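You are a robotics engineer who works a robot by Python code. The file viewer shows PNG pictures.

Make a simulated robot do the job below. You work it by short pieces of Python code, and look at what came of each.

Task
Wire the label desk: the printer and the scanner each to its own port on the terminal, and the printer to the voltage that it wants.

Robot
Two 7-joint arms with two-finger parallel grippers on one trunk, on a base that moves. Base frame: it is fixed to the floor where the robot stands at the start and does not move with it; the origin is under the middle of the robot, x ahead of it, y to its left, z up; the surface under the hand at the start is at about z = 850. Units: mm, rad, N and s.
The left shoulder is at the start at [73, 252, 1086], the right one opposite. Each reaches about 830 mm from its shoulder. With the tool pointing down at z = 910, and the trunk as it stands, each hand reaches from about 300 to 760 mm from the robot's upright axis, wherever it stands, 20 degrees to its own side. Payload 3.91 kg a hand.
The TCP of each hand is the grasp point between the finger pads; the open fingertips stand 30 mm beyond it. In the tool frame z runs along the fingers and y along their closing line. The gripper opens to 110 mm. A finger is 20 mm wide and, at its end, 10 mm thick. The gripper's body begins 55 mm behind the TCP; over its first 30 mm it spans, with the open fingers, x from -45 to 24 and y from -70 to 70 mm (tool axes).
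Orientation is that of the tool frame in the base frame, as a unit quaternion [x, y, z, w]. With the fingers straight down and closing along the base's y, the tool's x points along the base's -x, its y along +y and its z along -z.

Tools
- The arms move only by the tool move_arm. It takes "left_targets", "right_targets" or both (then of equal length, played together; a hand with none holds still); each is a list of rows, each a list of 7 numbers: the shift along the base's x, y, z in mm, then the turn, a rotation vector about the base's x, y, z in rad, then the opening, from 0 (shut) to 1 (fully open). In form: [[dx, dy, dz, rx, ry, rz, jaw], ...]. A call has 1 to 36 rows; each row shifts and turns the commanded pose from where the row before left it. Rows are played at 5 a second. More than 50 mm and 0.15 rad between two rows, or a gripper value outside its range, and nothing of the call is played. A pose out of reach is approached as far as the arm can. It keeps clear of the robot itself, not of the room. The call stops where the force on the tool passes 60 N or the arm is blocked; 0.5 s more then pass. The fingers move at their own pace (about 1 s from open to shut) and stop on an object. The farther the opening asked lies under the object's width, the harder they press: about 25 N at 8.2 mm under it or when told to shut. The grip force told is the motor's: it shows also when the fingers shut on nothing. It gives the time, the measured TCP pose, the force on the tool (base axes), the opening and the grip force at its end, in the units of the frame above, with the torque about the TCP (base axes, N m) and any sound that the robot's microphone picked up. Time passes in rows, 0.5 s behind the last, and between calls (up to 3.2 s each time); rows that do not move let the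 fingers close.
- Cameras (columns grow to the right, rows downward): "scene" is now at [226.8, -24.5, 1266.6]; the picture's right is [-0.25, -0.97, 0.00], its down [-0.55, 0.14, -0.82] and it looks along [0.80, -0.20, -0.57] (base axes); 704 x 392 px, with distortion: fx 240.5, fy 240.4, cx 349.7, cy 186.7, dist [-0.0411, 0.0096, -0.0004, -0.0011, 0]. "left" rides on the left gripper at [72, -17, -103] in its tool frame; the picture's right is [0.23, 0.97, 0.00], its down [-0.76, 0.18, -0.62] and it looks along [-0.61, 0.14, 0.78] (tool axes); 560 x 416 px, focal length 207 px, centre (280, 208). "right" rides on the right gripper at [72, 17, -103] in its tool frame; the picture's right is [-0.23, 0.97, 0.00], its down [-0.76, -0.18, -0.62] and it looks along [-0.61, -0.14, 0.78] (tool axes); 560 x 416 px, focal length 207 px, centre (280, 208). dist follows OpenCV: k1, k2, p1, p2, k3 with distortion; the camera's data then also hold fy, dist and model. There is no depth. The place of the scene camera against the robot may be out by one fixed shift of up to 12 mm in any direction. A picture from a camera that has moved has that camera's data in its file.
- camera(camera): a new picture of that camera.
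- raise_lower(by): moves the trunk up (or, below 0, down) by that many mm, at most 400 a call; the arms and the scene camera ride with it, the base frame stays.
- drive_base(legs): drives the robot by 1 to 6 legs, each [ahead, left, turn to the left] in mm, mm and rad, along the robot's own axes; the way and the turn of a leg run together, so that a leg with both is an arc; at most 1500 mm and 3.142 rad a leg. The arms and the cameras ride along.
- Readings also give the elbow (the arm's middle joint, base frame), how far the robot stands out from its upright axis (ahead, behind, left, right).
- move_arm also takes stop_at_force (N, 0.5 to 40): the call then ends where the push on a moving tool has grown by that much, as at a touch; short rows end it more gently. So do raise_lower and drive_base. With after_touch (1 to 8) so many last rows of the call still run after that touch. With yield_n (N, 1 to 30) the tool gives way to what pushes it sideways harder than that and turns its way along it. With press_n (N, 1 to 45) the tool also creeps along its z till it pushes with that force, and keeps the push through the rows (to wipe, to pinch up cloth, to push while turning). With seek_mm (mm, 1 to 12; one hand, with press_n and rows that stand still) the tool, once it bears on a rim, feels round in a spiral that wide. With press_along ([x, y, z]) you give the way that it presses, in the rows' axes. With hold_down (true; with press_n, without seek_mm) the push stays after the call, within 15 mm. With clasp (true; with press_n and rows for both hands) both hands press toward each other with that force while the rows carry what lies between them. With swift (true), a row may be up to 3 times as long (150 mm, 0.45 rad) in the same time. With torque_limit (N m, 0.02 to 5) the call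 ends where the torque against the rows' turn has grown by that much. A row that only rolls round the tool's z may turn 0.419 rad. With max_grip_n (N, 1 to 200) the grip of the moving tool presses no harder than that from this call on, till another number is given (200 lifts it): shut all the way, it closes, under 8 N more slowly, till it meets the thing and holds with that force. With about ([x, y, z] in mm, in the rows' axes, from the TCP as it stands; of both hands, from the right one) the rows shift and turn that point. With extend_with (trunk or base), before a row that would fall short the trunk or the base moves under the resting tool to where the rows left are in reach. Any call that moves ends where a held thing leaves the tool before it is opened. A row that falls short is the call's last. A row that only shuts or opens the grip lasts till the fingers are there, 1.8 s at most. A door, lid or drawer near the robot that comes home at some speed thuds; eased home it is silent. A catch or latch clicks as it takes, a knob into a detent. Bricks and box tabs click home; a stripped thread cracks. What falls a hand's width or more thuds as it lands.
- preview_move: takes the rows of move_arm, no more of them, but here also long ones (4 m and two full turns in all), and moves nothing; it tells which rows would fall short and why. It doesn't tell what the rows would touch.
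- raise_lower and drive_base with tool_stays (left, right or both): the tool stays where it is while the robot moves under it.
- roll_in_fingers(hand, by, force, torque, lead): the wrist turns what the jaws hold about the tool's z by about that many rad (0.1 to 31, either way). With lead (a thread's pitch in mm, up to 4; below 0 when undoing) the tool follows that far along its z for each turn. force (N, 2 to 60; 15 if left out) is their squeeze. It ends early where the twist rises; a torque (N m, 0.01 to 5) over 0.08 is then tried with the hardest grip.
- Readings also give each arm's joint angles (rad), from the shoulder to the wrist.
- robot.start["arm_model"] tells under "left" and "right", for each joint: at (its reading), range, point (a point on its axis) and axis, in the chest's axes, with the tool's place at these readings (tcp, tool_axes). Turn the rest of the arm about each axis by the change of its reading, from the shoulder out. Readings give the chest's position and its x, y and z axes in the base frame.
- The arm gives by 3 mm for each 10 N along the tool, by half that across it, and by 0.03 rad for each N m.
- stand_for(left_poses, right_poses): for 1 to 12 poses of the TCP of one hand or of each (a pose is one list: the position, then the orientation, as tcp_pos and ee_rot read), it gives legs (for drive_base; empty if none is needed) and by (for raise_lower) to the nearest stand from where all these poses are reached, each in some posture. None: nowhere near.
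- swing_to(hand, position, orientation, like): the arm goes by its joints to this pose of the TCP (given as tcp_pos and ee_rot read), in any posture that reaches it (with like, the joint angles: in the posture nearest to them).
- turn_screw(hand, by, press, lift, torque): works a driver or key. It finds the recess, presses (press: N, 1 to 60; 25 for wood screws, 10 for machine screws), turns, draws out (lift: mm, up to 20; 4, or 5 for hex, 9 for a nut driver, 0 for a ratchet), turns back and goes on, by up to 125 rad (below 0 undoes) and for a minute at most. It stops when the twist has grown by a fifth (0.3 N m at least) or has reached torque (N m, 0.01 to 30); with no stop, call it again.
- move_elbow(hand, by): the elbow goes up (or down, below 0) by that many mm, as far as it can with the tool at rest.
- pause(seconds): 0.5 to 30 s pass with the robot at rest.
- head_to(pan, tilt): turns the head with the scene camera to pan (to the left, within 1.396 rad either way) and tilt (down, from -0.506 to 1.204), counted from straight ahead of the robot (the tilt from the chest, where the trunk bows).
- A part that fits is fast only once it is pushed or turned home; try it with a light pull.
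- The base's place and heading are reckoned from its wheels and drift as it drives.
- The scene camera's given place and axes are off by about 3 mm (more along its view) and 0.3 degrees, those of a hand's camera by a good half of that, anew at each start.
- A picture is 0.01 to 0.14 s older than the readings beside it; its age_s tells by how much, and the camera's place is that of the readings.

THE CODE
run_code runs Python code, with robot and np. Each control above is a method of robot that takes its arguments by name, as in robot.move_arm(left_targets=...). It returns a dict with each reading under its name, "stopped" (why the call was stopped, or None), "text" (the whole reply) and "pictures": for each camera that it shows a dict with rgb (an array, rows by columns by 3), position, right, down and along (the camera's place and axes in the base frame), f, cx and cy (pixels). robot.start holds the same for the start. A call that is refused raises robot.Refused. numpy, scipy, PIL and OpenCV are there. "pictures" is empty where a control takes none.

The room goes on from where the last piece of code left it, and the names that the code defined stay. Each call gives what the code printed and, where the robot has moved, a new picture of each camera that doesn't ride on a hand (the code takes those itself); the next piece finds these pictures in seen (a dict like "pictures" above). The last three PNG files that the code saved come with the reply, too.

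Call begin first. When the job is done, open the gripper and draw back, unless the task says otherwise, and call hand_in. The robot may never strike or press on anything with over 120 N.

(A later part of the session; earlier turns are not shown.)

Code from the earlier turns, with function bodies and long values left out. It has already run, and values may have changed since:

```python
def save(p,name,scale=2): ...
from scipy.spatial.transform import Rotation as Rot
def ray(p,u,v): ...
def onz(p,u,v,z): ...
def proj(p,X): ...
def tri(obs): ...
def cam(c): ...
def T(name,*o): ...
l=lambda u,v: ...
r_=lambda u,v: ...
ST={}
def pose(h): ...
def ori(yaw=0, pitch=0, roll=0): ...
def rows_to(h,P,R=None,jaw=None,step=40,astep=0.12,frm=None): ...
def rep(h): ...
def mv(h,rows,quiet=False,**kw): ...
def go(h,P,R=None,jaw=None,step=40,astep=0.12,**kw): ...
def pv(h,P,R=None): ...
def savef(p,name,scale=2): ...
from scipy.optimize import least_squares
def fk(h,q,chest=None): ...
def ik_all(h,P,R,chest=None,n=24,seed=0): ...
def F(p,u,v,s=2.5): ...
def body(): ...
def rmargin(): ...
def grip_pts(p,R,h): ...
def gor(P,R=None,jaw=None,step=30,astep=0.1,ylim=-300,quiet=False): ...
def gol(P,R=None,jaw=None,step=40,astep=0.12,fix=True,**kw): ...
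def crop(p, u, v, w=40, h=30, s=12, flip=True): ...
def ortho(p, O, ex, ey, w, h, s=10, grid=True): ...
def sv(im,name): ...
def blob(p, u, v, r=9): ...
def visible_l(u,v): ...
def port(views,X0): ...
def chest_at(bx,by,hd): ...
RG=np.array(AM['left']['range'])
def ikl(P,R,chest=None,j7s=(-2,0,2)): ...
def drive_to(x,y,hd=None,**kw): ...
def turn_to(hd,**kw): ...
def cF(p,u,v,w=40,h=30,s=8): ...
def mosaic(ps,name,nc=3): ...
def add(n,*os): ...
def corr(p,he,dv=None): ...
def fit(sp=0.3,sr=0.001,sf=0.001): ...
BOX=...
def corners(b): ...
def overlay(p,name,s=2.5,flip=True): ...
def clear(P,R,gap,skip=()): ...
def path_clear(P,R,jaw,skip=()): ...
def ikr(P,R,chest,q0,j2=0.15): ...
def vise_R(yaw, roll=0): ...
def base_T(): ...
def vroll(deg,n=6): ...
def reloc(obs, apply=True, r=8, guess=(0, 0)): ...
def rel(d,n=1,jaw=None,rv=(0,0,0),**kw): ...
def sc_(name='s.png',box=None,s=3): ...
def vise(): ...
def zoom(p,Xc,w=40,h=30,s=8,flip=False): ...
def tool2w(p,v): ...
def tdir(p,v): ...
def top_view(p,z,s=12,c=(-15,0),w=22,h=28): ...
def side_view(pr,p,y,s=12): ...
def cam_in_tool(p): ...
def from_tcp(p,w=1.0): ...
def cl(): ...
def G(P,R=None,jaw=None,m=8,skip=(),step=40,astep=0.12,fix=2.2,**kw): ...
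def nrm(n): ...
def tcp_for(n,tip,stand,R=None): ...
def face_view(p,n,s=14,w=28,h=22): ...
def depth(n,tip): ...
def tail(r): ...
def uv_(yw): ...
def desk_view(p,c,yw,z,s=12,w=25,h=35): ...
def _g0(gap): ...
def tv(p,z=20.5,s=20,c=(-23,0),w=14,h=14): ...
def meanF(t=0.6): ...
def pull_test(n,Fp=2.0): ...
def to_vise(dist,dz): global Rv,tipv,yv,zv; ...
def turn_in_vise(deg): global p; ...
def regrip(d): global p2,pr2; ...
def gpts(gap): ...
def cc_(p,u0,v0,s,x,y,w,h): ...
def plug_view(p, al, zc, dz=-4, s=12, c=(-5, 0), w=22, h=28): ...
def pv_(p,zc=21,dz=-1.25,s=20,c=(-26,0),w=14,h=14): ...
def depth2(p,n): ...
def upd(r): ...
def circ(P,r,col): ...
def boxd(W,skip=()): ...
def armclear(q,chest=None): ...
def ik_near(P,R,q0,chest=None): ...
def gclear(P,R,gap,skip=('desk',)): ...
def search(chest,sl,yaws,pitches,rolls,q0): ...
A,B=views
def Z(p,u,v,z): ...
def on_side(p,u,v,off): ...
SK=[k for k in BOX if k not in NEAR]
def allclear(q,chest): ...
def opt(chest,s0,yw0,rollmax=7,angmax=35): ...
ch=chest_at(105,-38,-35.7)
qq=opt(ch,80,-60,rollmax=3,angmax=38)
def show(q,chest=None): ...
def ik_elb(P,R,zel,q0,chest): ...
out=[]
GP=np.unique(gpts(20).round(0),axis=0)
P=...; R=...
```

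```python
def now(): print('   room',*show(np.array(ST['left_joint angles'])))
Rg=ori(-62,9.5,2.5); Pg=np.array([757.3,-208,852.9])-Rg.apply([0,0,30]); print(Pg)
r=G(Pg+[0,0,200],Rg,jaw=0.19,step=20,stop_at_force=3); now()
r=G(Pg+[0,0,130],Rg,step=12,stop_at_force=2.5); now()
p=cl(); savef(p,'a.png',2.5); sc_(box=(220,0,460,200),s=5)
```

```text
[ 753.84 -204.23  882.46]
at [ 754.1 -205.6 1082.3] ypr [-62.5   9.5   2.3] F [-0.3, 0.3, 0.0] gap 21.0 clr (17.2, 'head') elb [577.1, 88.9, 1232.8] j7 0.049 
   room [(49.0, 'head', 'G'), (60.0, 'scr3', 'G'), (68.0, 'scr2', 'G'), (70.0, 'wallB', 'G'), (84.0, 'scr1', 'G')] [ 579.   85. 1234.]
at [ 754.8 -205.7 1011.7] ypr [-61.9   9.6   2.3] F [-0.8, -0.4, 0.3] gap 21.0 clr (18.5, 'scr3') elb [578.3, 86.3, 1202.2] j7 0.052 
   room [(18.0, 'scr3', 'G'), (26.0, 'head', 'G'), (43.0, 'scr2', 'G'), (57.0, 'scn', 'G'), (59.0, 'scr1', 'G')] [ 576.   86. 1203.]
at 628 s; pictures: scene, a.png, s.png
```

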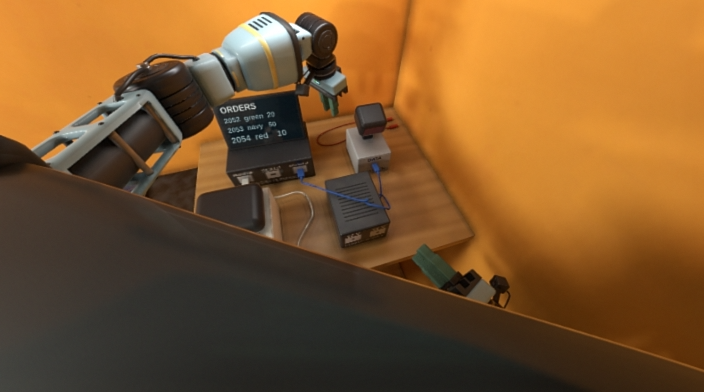

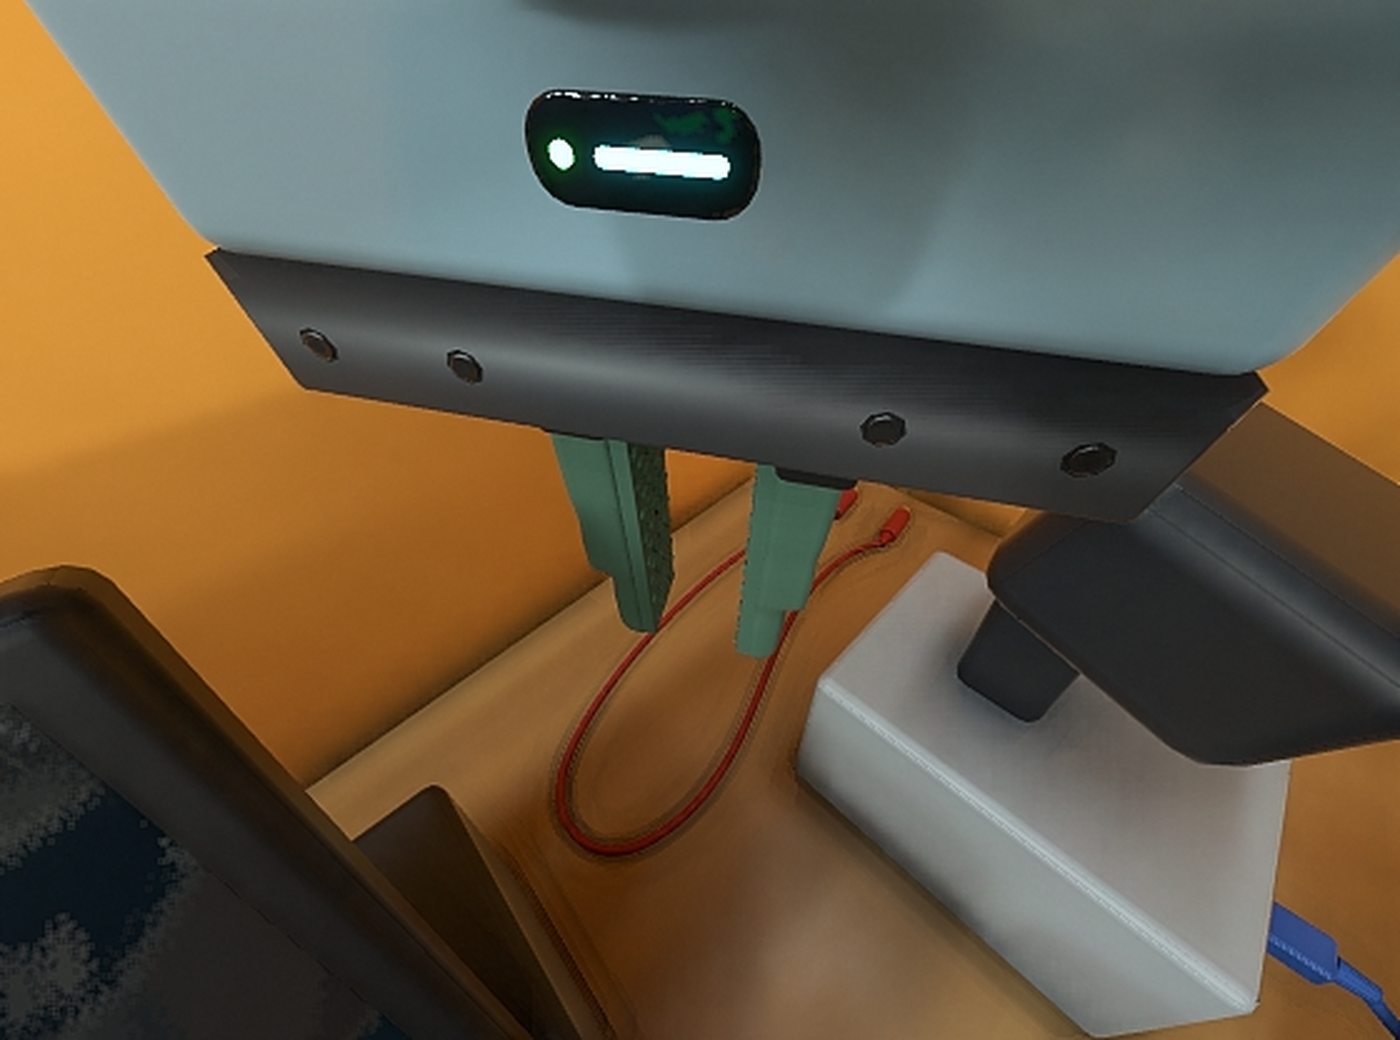

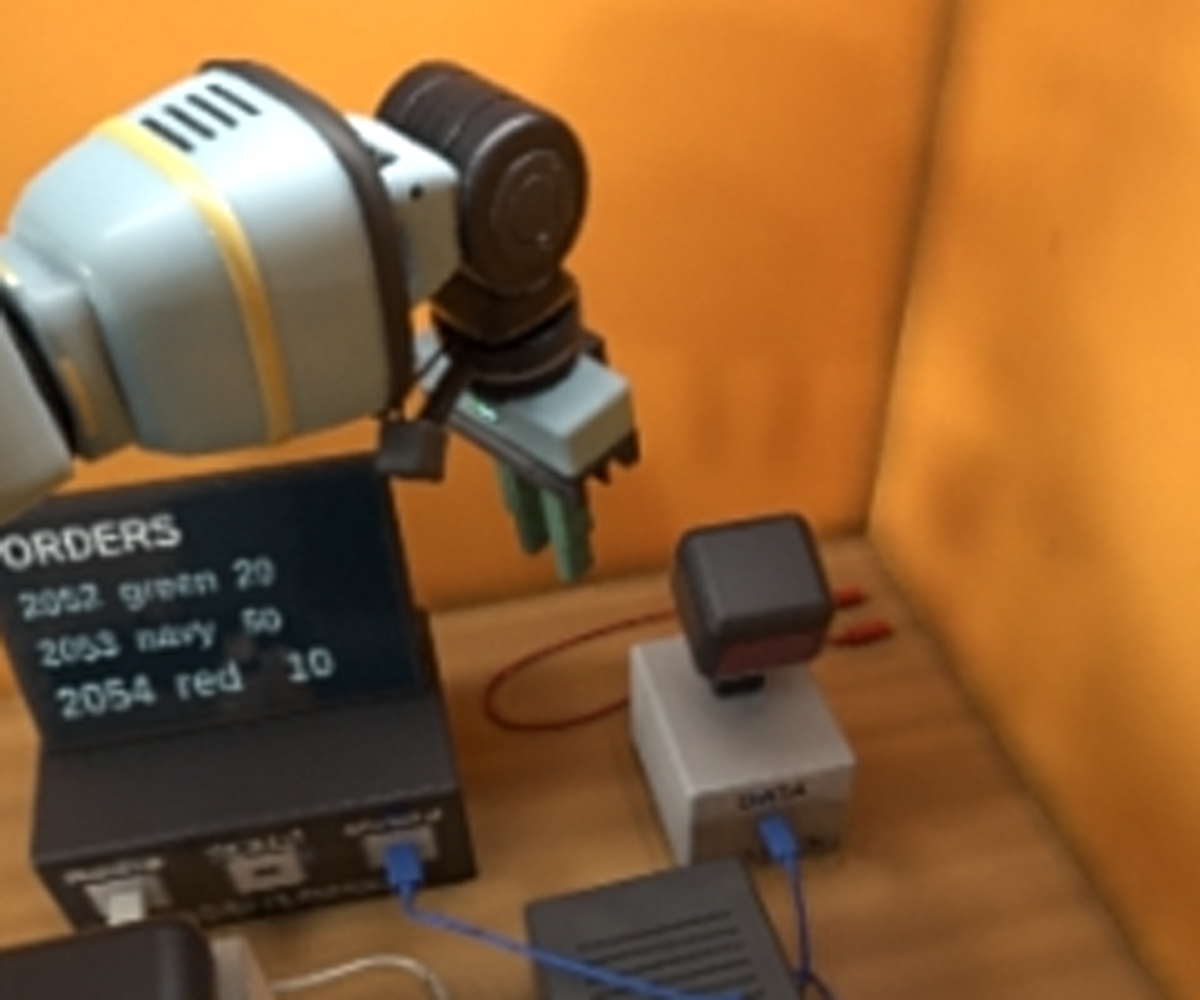

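```python
C=p
print('screen corner',tri([F(B,283,617),F(C,70,567)])); print('head rear-left bottom',tri([F(B,822,812),F(C,991,578)])); print('scn corner',tri([F(B,715,851),F(C,821,680)]))
print('strand',[Z(C,*uv,852.2)[:2].tolist() for uv in [(735,745),(715,780),(690,812),(660,838)]])
r=G(Pg+[0,0,70],Rg,step=8,stop_at_force=2.5,m=2); now()
p=cl(); savef(p,'a.png',2.5); sc_(box=(220,0,460,200),s=5)
```

```text
screen corner (array([ 763.06, -123.97, 1064.24]), [[-0.6, -0.1], [1.9, -0.2]])
head rear-left bottom (array([ 698.81, -258.81,  995.65]), [[-0.1, 1.9], [-0.6, -2.0]])
scn corner (array([ 731.09, -244.19,  931.12]), [[-0.0, 0.0], [-0.0, -0.0]])
strand [[760.0, -235.9], [756.7, -217.0], [756.2, -199.4], [759.0, -183.4]]
at [ 753.9 -204.1  952.5] ypr [-62.2   9.4   2.7] F [0.2, -0.3, 0.0] gap 21.0 clr (2.5, 'head') elb [567.3, 77.6, 1173.3] j7 0.019 
   room [(4.0, 'head', 'G'), (12.0, 'scr3', 'G'), (21.0, 'scr2', 'G'), (22.0, 'scn', 'G'), (26.0, 'scr3', 'A')] [ 568.   78. 1174.]
at 631 s; pictures: scene, a.png, s.png
```

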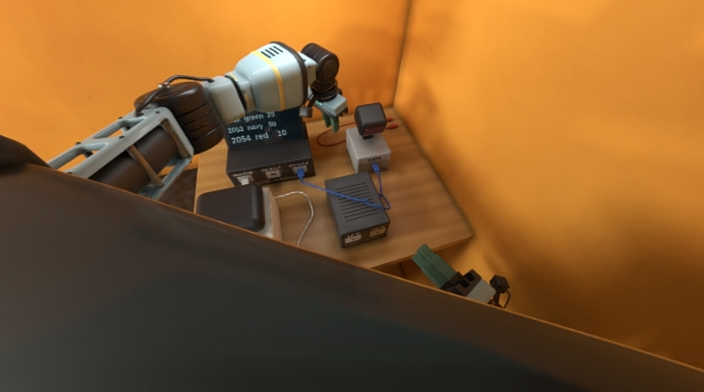

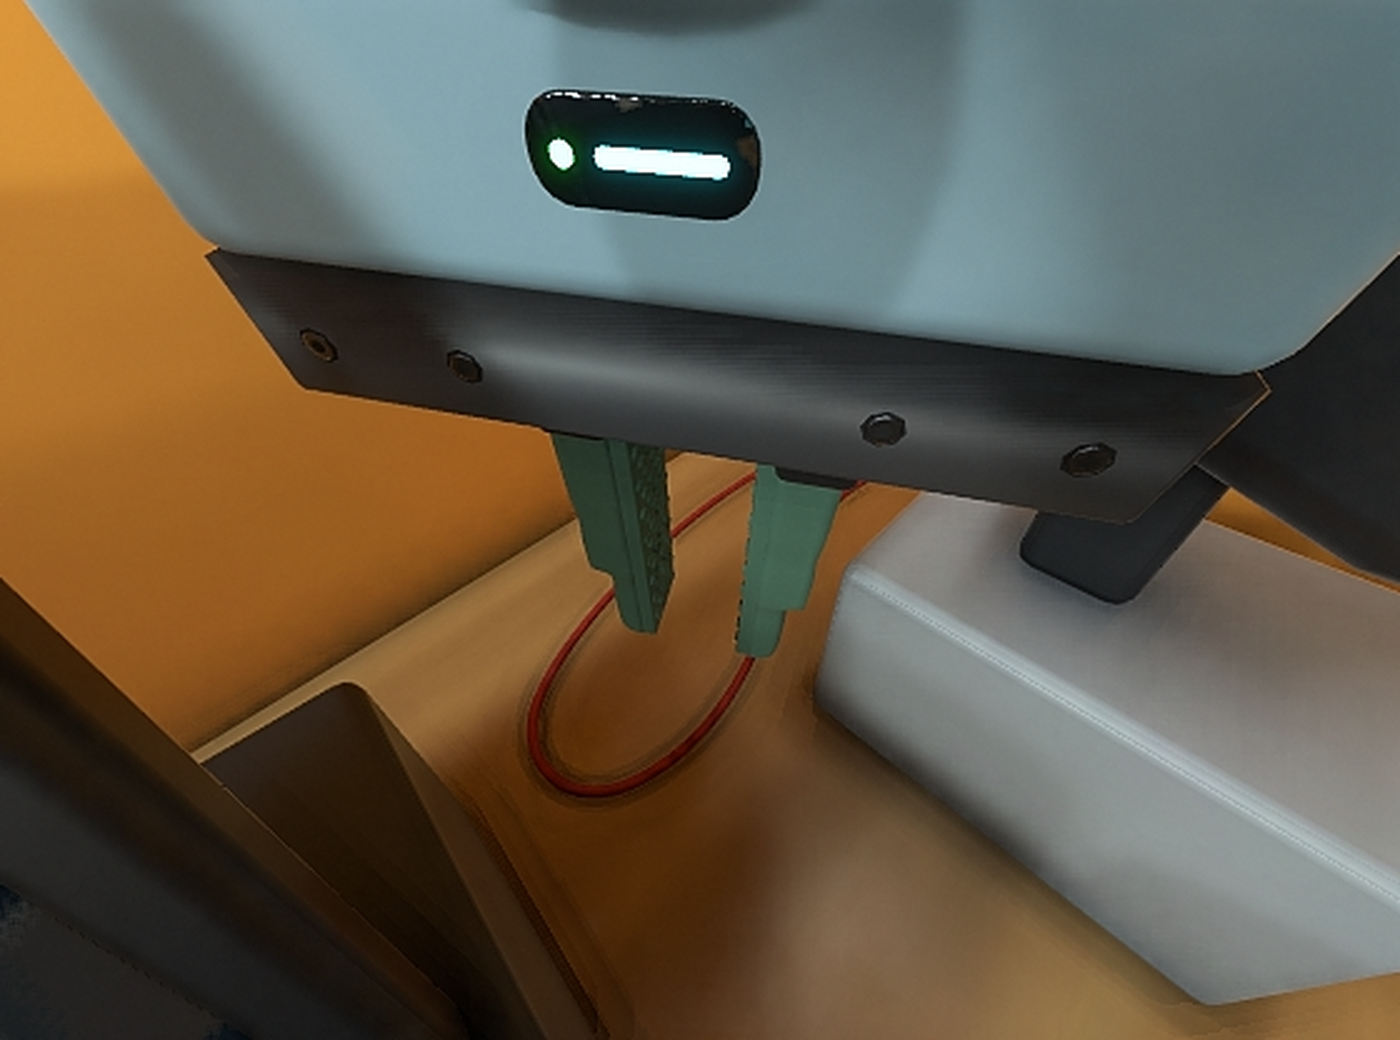

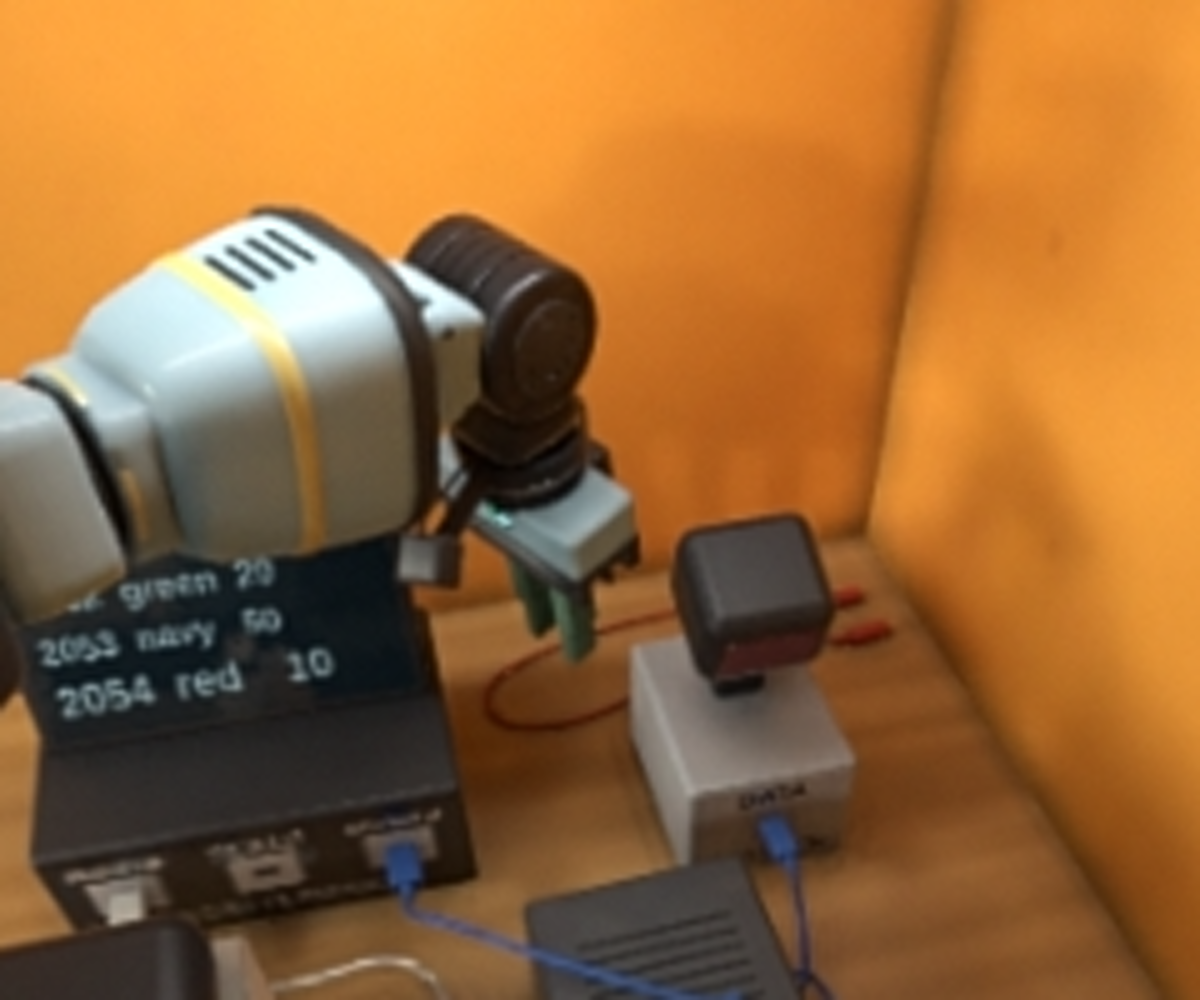

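```python
o_,y_,d_,w_,za,zb=BOX['head']; BOX['head']=(o_,y_,d_-3,w_-5,za,zb)
Rg=ori(-61.5,9,2.8); Pg=np.array([756.6,-212,852.8])-Rg.apply([0,0,30]); print(Pg)
r=G(Pg+[0,0,35],Rg,step=6,stop_at_force=2.5,m=2); now()
if not r['stopped']: r=G(Pg+[0,0,12],Rg,step=4,stop_at_force=2.5,m=2); now()
p=cl(); savef(p,'a.png',2.5); sc_(box=(220,0,460,200),s=5); sv(desk_view(p,(756.6,-212),-61.5,852.2),'b.png')
```

```text
[ 753.09 -208.57  882.4 ]
at [ 753.8 -208.4  916.5] ypr [-61.7   8.9   3. ] F [0.5, -0.4, 0.1] gap 21.0 clr (3.7, 'head') elb [557.9, 61.9, 1158.7] j7 -0.007 
   room [(4.0, 'head', 'G'), (14.0, 'scn', 'G'), (18.0, 'scr3', 'G'), (20.0, 'scr2', 'G'), (21.0, 'scr3', 'A')] [ 559.   63. 1159.]
at [ 753.  -209.1  895. ] ypr [-61.2   9.2   2.7] F [-0.5, 0.5, -1.1] gap 21.0 clr (6.2, 'head') elb [554.7, 61.9, 1148.6] j7 -0.023 
   room [(7.0, 'scr3', 'A'), (8.0, 'head', 'G'), (9.0, 'scr0', 'G'), (16.0, 'scn', 'G'), (18.0, 'scr2', 'G')] [ 554.   59. 1149.]
at 635 s; pictures: scene, a.png, s.png, b.png
```

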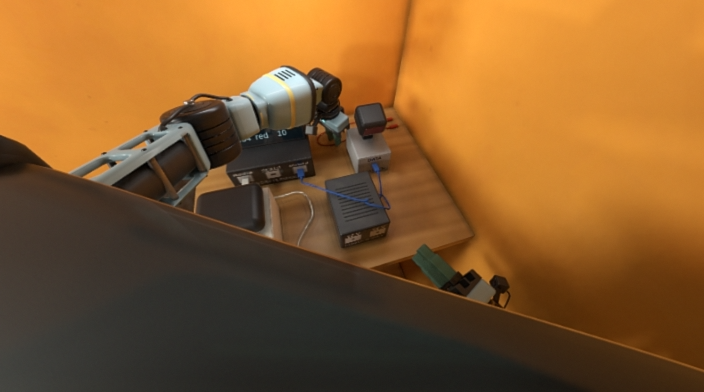

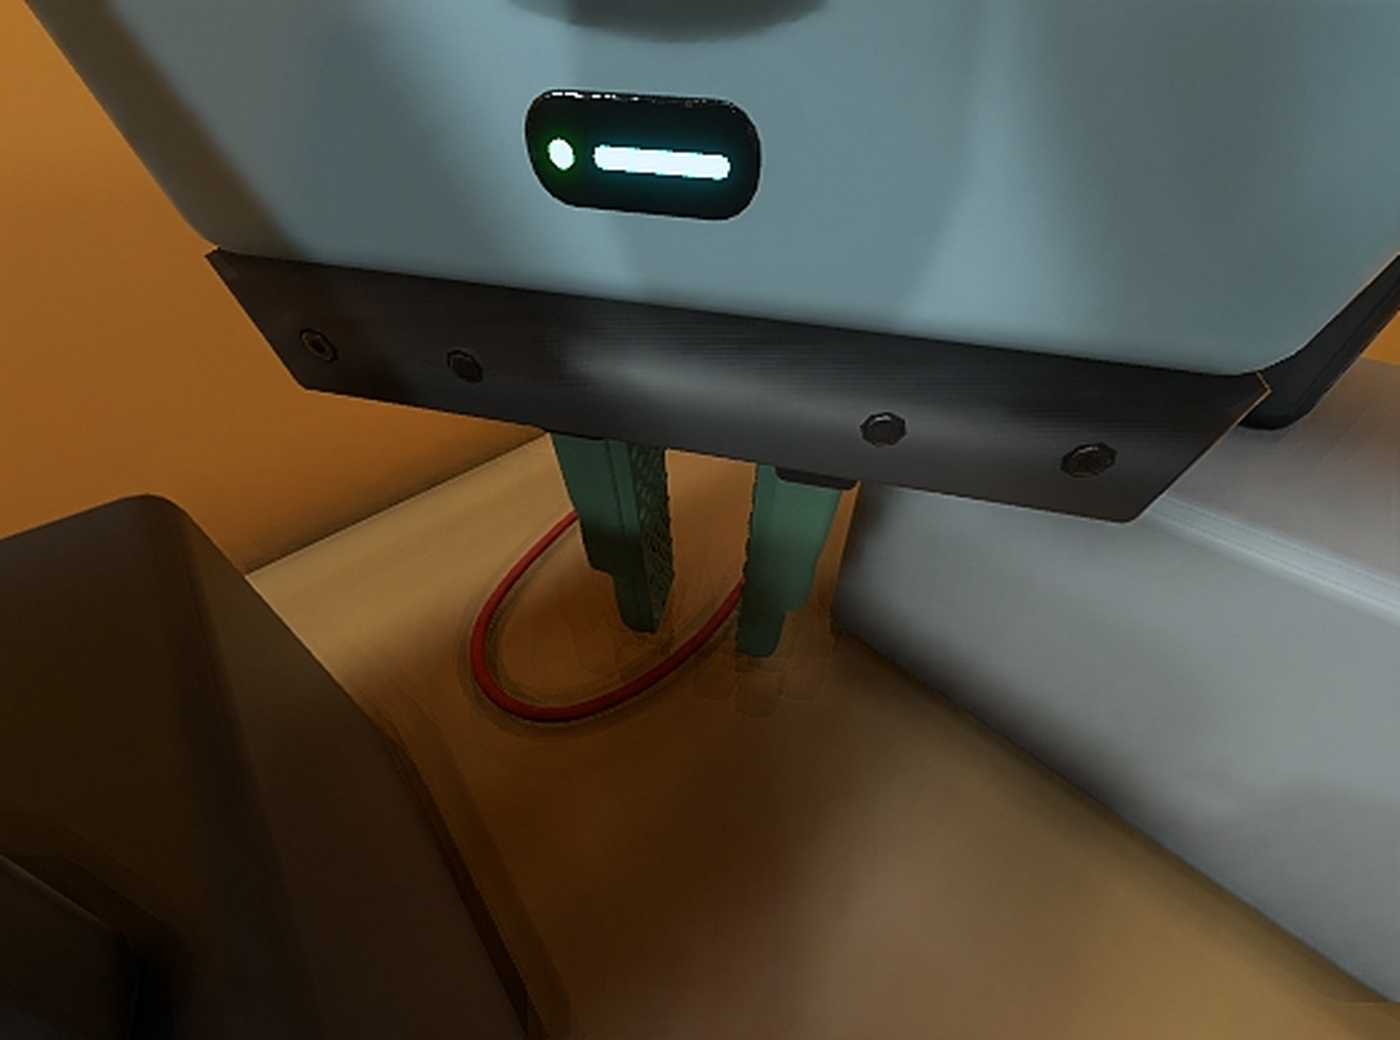

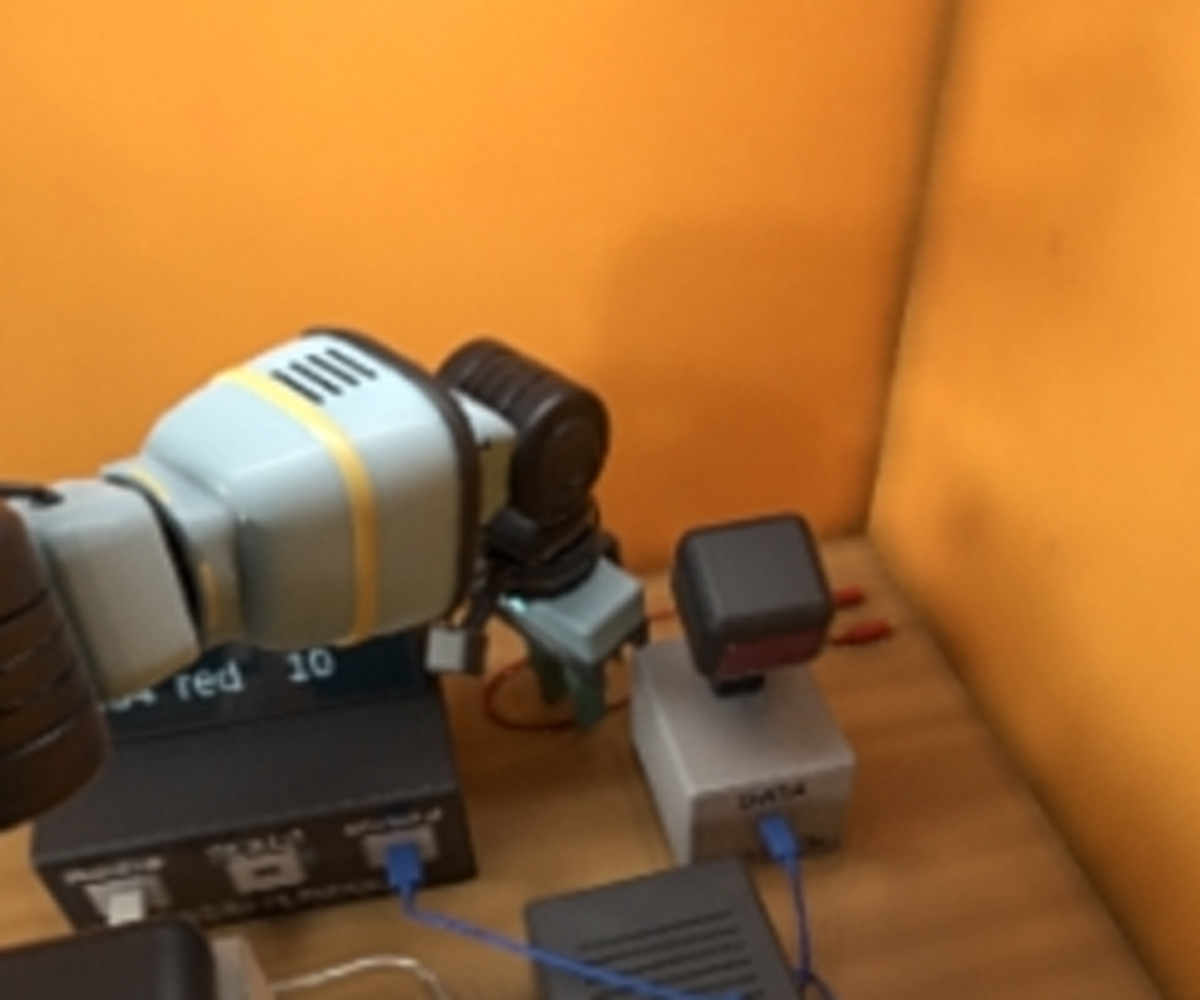

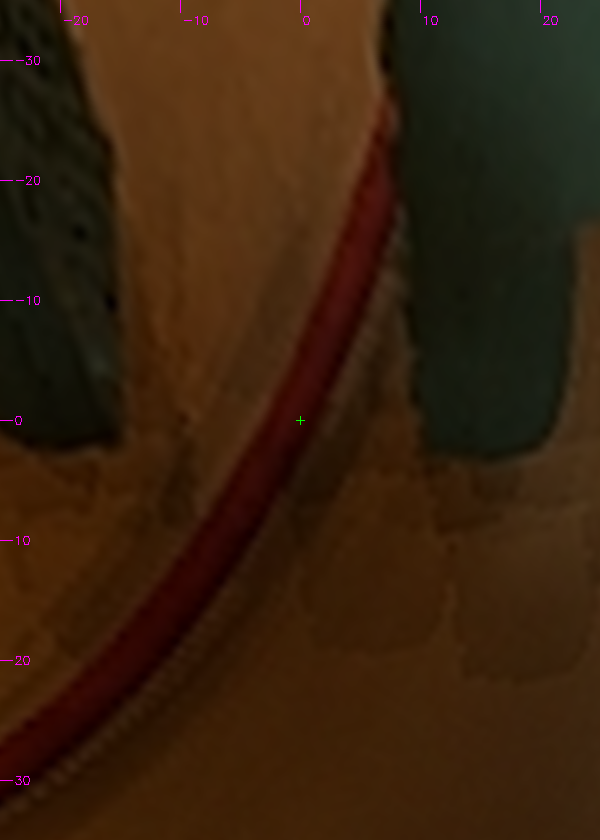

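```python
axg,lfg=uv_(-61.5)
r=rel(np.array([0,0,-8])+lfg*1.5,4,stop_at_force=2.5)
if not r['stopped']: r=rel([0,0,-6],12,stop_at_force=2)
print(r['stopped'],meanF()); now()
p=cl(); savef(p,'a.png',2.5)
```

```text
left p [ 753.  -206.8  886. ] z [0.117, -0.118, -0.986] y [0.875, 0.481, 0.046] F [-0.3, 0.0, 0.4] T [-0.01, -0.02, -0.02] gap 21.0 gf 0.0 stop None
left p [ 752.1 -206.8  881.8] z [0.117, -0.118, -0.986] y [0.875, 0.481, 0.046] F [-0.5, -0.6, 0.4] T [-0.02, 0.01, 0.0] gap 20.9 gf 0.8 stop stopped in row 12 (left hand): the force on the tool changed by as much as was asked; the commanded pose now lies on the row's line, as far along as the tool got
stopped in row 12 (left hand): the force on the tool changed by as much as was asked; the commanded pose now lies on the row's line, as far along as the tool got [-0.7  0.5  0. ]
   room [(3.0, 'scr3', 'A'), (7.0, 'scn', 'G'), (8.0, 'head', 'G'), (8.0, 'scr0', 'G'), (16.0, 'scr2', 'A')] [ 551.   55. 1147.]
at 640 s; pictures: scene, a.png
```

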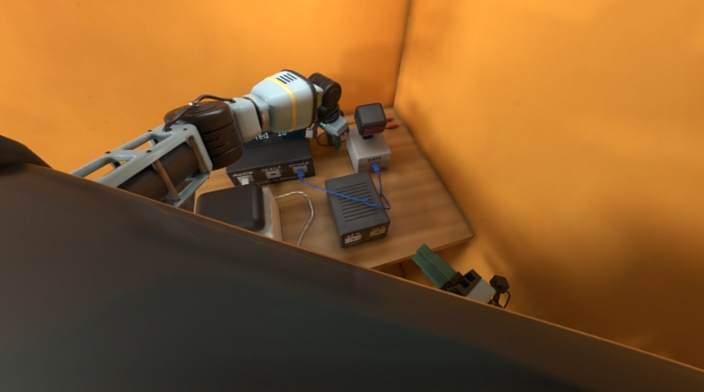

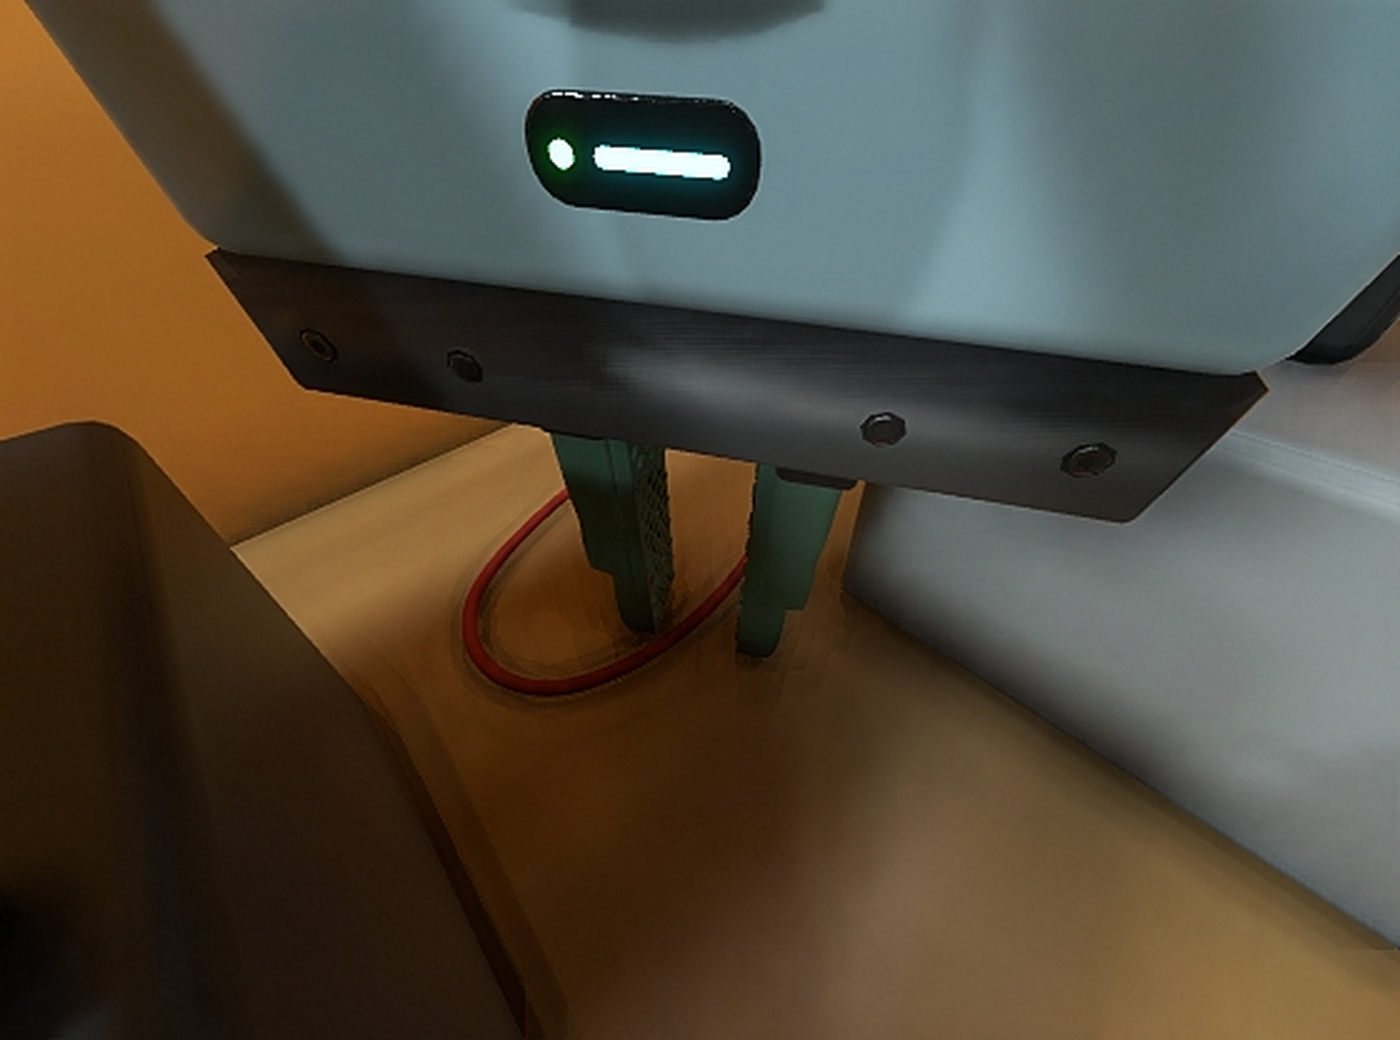

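```python
rel([0,0,-0.4],2,jaw=0.09)
rel([0,0,-0.3],2,jaw=0.0)
r=rel([0,0,25],5,stop_at_force=3); now()
p=cl(); savef(p,'a.png',2.5); print(ST['left_finger_gap'])
```

```text
left p [ 752.3 -206.7  881.9] z [0.116, -0.12, -0.986] y [0.875, 0.481, 0.045] F [0.1, -0.7, -0.2] T [0.05, 0.01, -0.02] gap 10.0 gf 0.3 stop None
left p [ 752.5 -206.7  881.7] z [0.116, -0.12, -0.986] y [0.875, 0.481, 0.045] F [0.0, 0.7, 2.3] T [0.02, 0.0, -0.05] gap 3.5 gf 9.4 stop None
left p [ 754.7 -208.2  905.8] z [0.116, -0.12, -0.986] y [0.875, 0.481, 0.045] F [-0.6, -0.3, 0.1] T [0.0, 0.03, 0.01] gap 3.5 gf 8.7 stop None
   room [(8.0, 'head', 'G'), (12.0, 'scr3', 'A'), (15.0, 'scn', 'G'), (15.0, 'scr0', 'G'), (18.0, 'scr2', 'G')] [ 558.   62. 1157.]
3.5
at 649 s; pictures: scene, a.png
```

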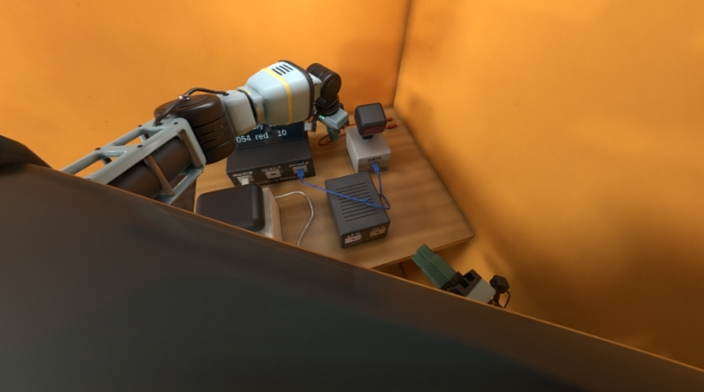

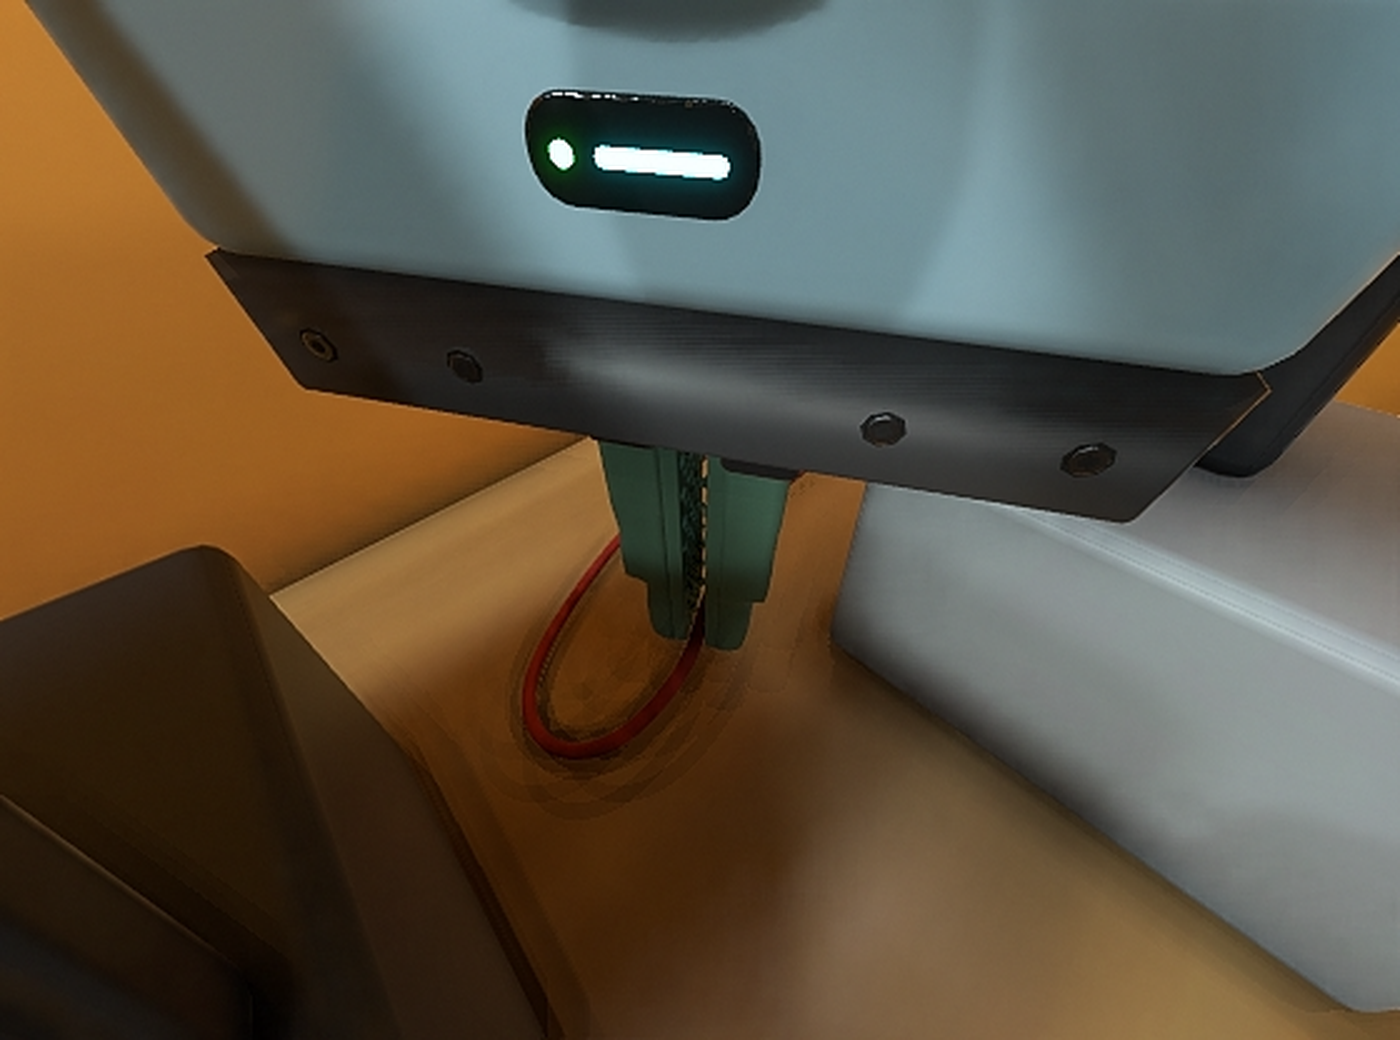

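```python
r=rel([0,0,100],20,stop_at_force=2.5); now(); print(ST['left_finger_gap'],ST['left_gripper_force'])
if not r['stopped'] and ST['left_finger_gap']>2: r=rel([0,5,100],20,stop_at_force=2.5); now()
p=cl(); savef(p,'a.png',2.5); sc_(box=(220,0,460,200),s=5)
```

```text
left p [ 754.6 -206.3 1007.2] z [0.116, -0.12, -0.986] y [0.875, 0.481, 0.045] F [0.8, 0.3, -0.2] T [-0.02, 0.0, 0.03] gap 3.5 gf 9.0 stop None
   room [(20.0, 'scr3', 'G'), (21.0, 'head', 'G'), (40.0, 'scr2', 'G'), (51.0, 'scn', 'G'), (58.0, 'scr3', 'A')] [ 575.   82. 1203.]
3.5 9.0
left p [ 754.5 -202.1 1106.1] z [0.116, -0.12, -0.986] y [0.875, 0.481, 0.045] F [0.0, -0.4, 0.9] T [0.04, 0.01, 0.0] gap 3.5 gf 9.0 stop None
   room [(64.0, 'scr3', 'G'), (65.0, 'head', 'G'), (71.0, 'wallB', 'G'), (78.0, 'scr2', 'G'), (89.0, 'wallB', 'A')] [ 579.   84. 1248.]
at 661 s; pictures: scene, a.png, s.png
```

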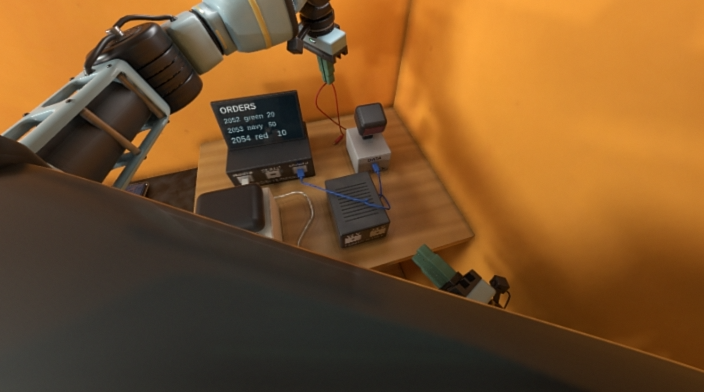

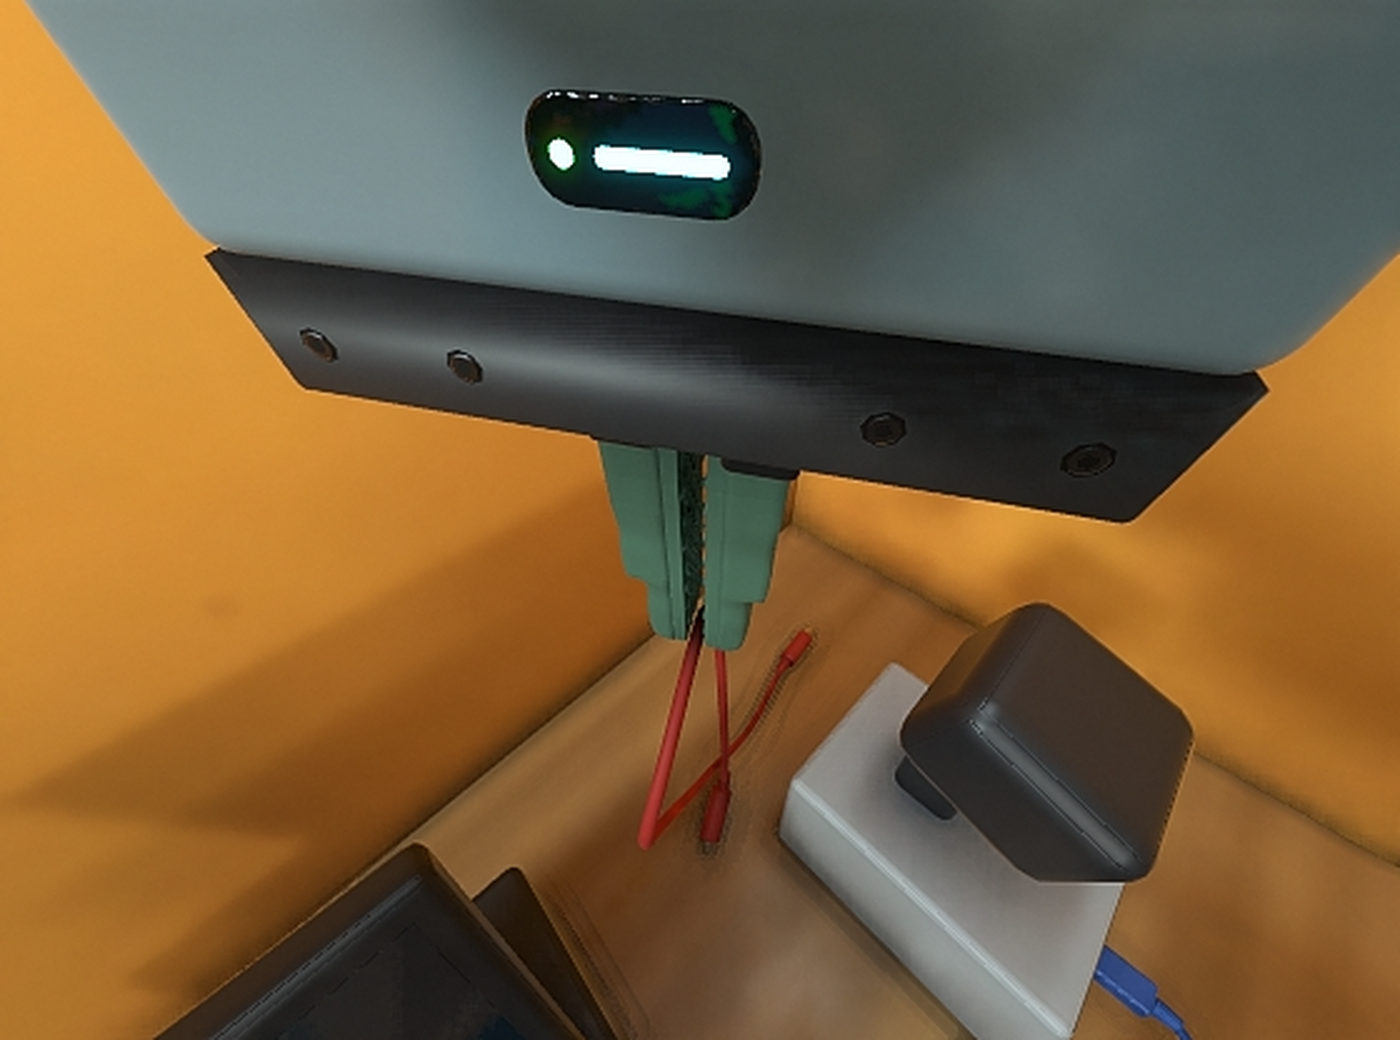

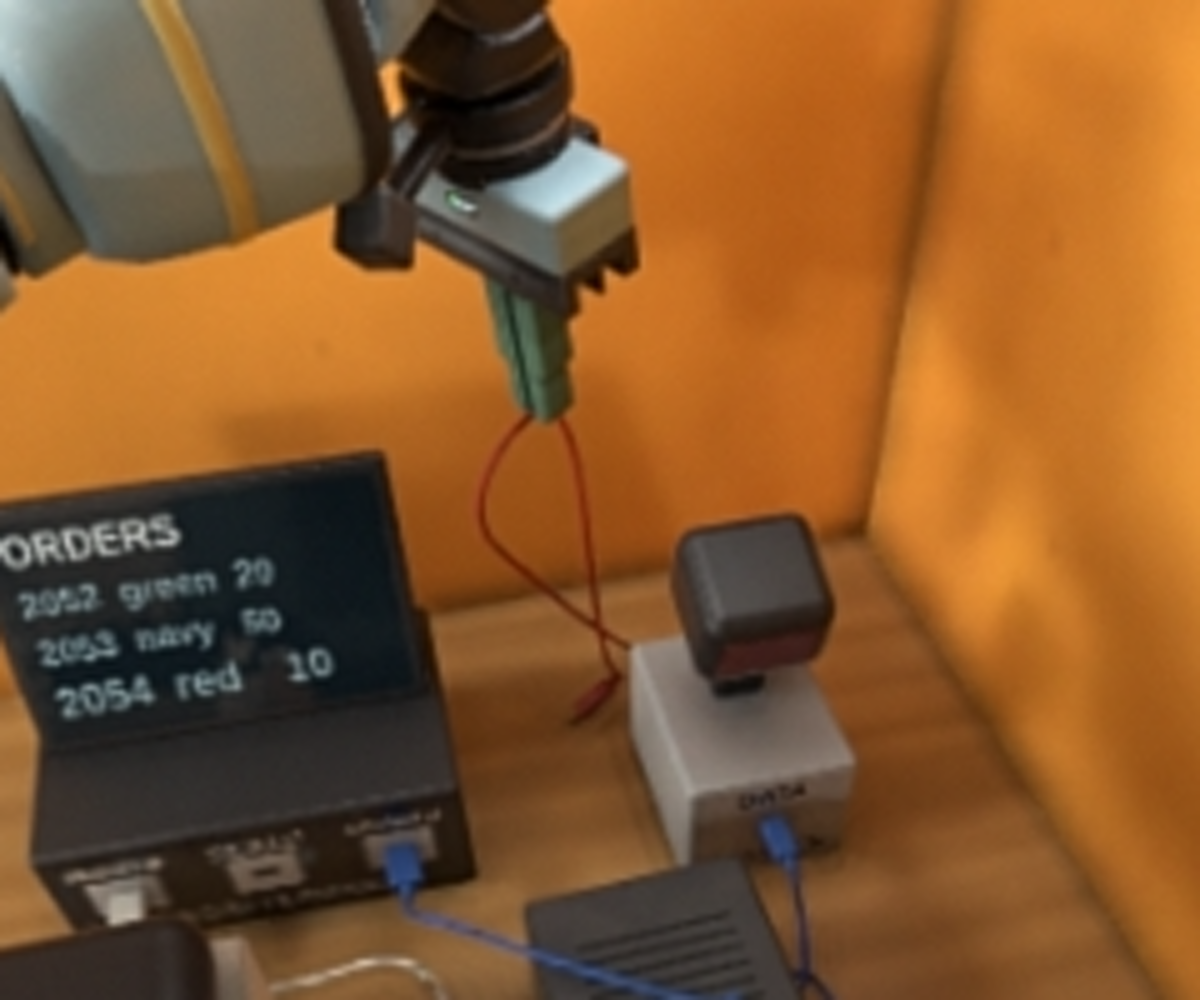

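```python
def GA(P,R,ma=20,**kw):
    p0,R0=pose('left'); q=np.array(ST['left_joint angles']); rv=(R*R0.inv()).as_rotvec(); w=(999,)
    for t in np.linspace(0,1,6)[1:]:
        e,m,q=ik_near(p0+(np.array(P,float)-p0)*t,Rot.from_rotvec(rv*t)*R0,q); w=min(w,armclear(q))
        if e>2 or m<0.05: raise RuntimeError(f'reach {e} {m} {q}')
    if w[0]<ma: raise RuntimeError(f'arm clearance {w}')
    r=G(P,R,**kw); print('    arm',w,'now',armclear(np.array(ST['left_joint angles'])),'q',ST['left_joint angles']); return r
r=GA([700,-175,1125],ori(-58,22),step=6,astep=0.03,stop_at_force=2.5)
if not r['stopped']: r=GA([620,-172,1165],ori(-52,35),step=6,astep=0.03,stop_at_force=2.5)
p=cl(); savef(p,'a.png',2.5); sc_(box=(200,0,460,260),s=4)
```

```text
at [ 699.1 -175.5 1124.4] ypr [-57.9  21.9   0.5] F [0.4, -1.0, 0.0] gap 3.5 clr (18.9, 'shelf') elb [586.2, 175.2, 1231.8] j7 0.405 
    arm (36.2, 'shelf', 5) now (35.2, 'shelf', 5) q [1.571, 0.747, -1.248, 1.576, 1.314, -1.456, 0.405]
at [ 620.2 -172.6 1166.1] ypr [-52.5  35.2  -0.2] F [0.8, 0.1, 0.2] gap 3.5 clr (10.2, 'shelf') elb [585.7, 208.0, 1239.4] j7 0.836 
    arm (24.7, 'shelf', 5) now (44.3, 'shelf', 5) q [1.574, 0.85, -1.213, 2.016, 1.148, -1.429, 0.836]
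at 672 s; pictures: scene, a.png, s.png
```

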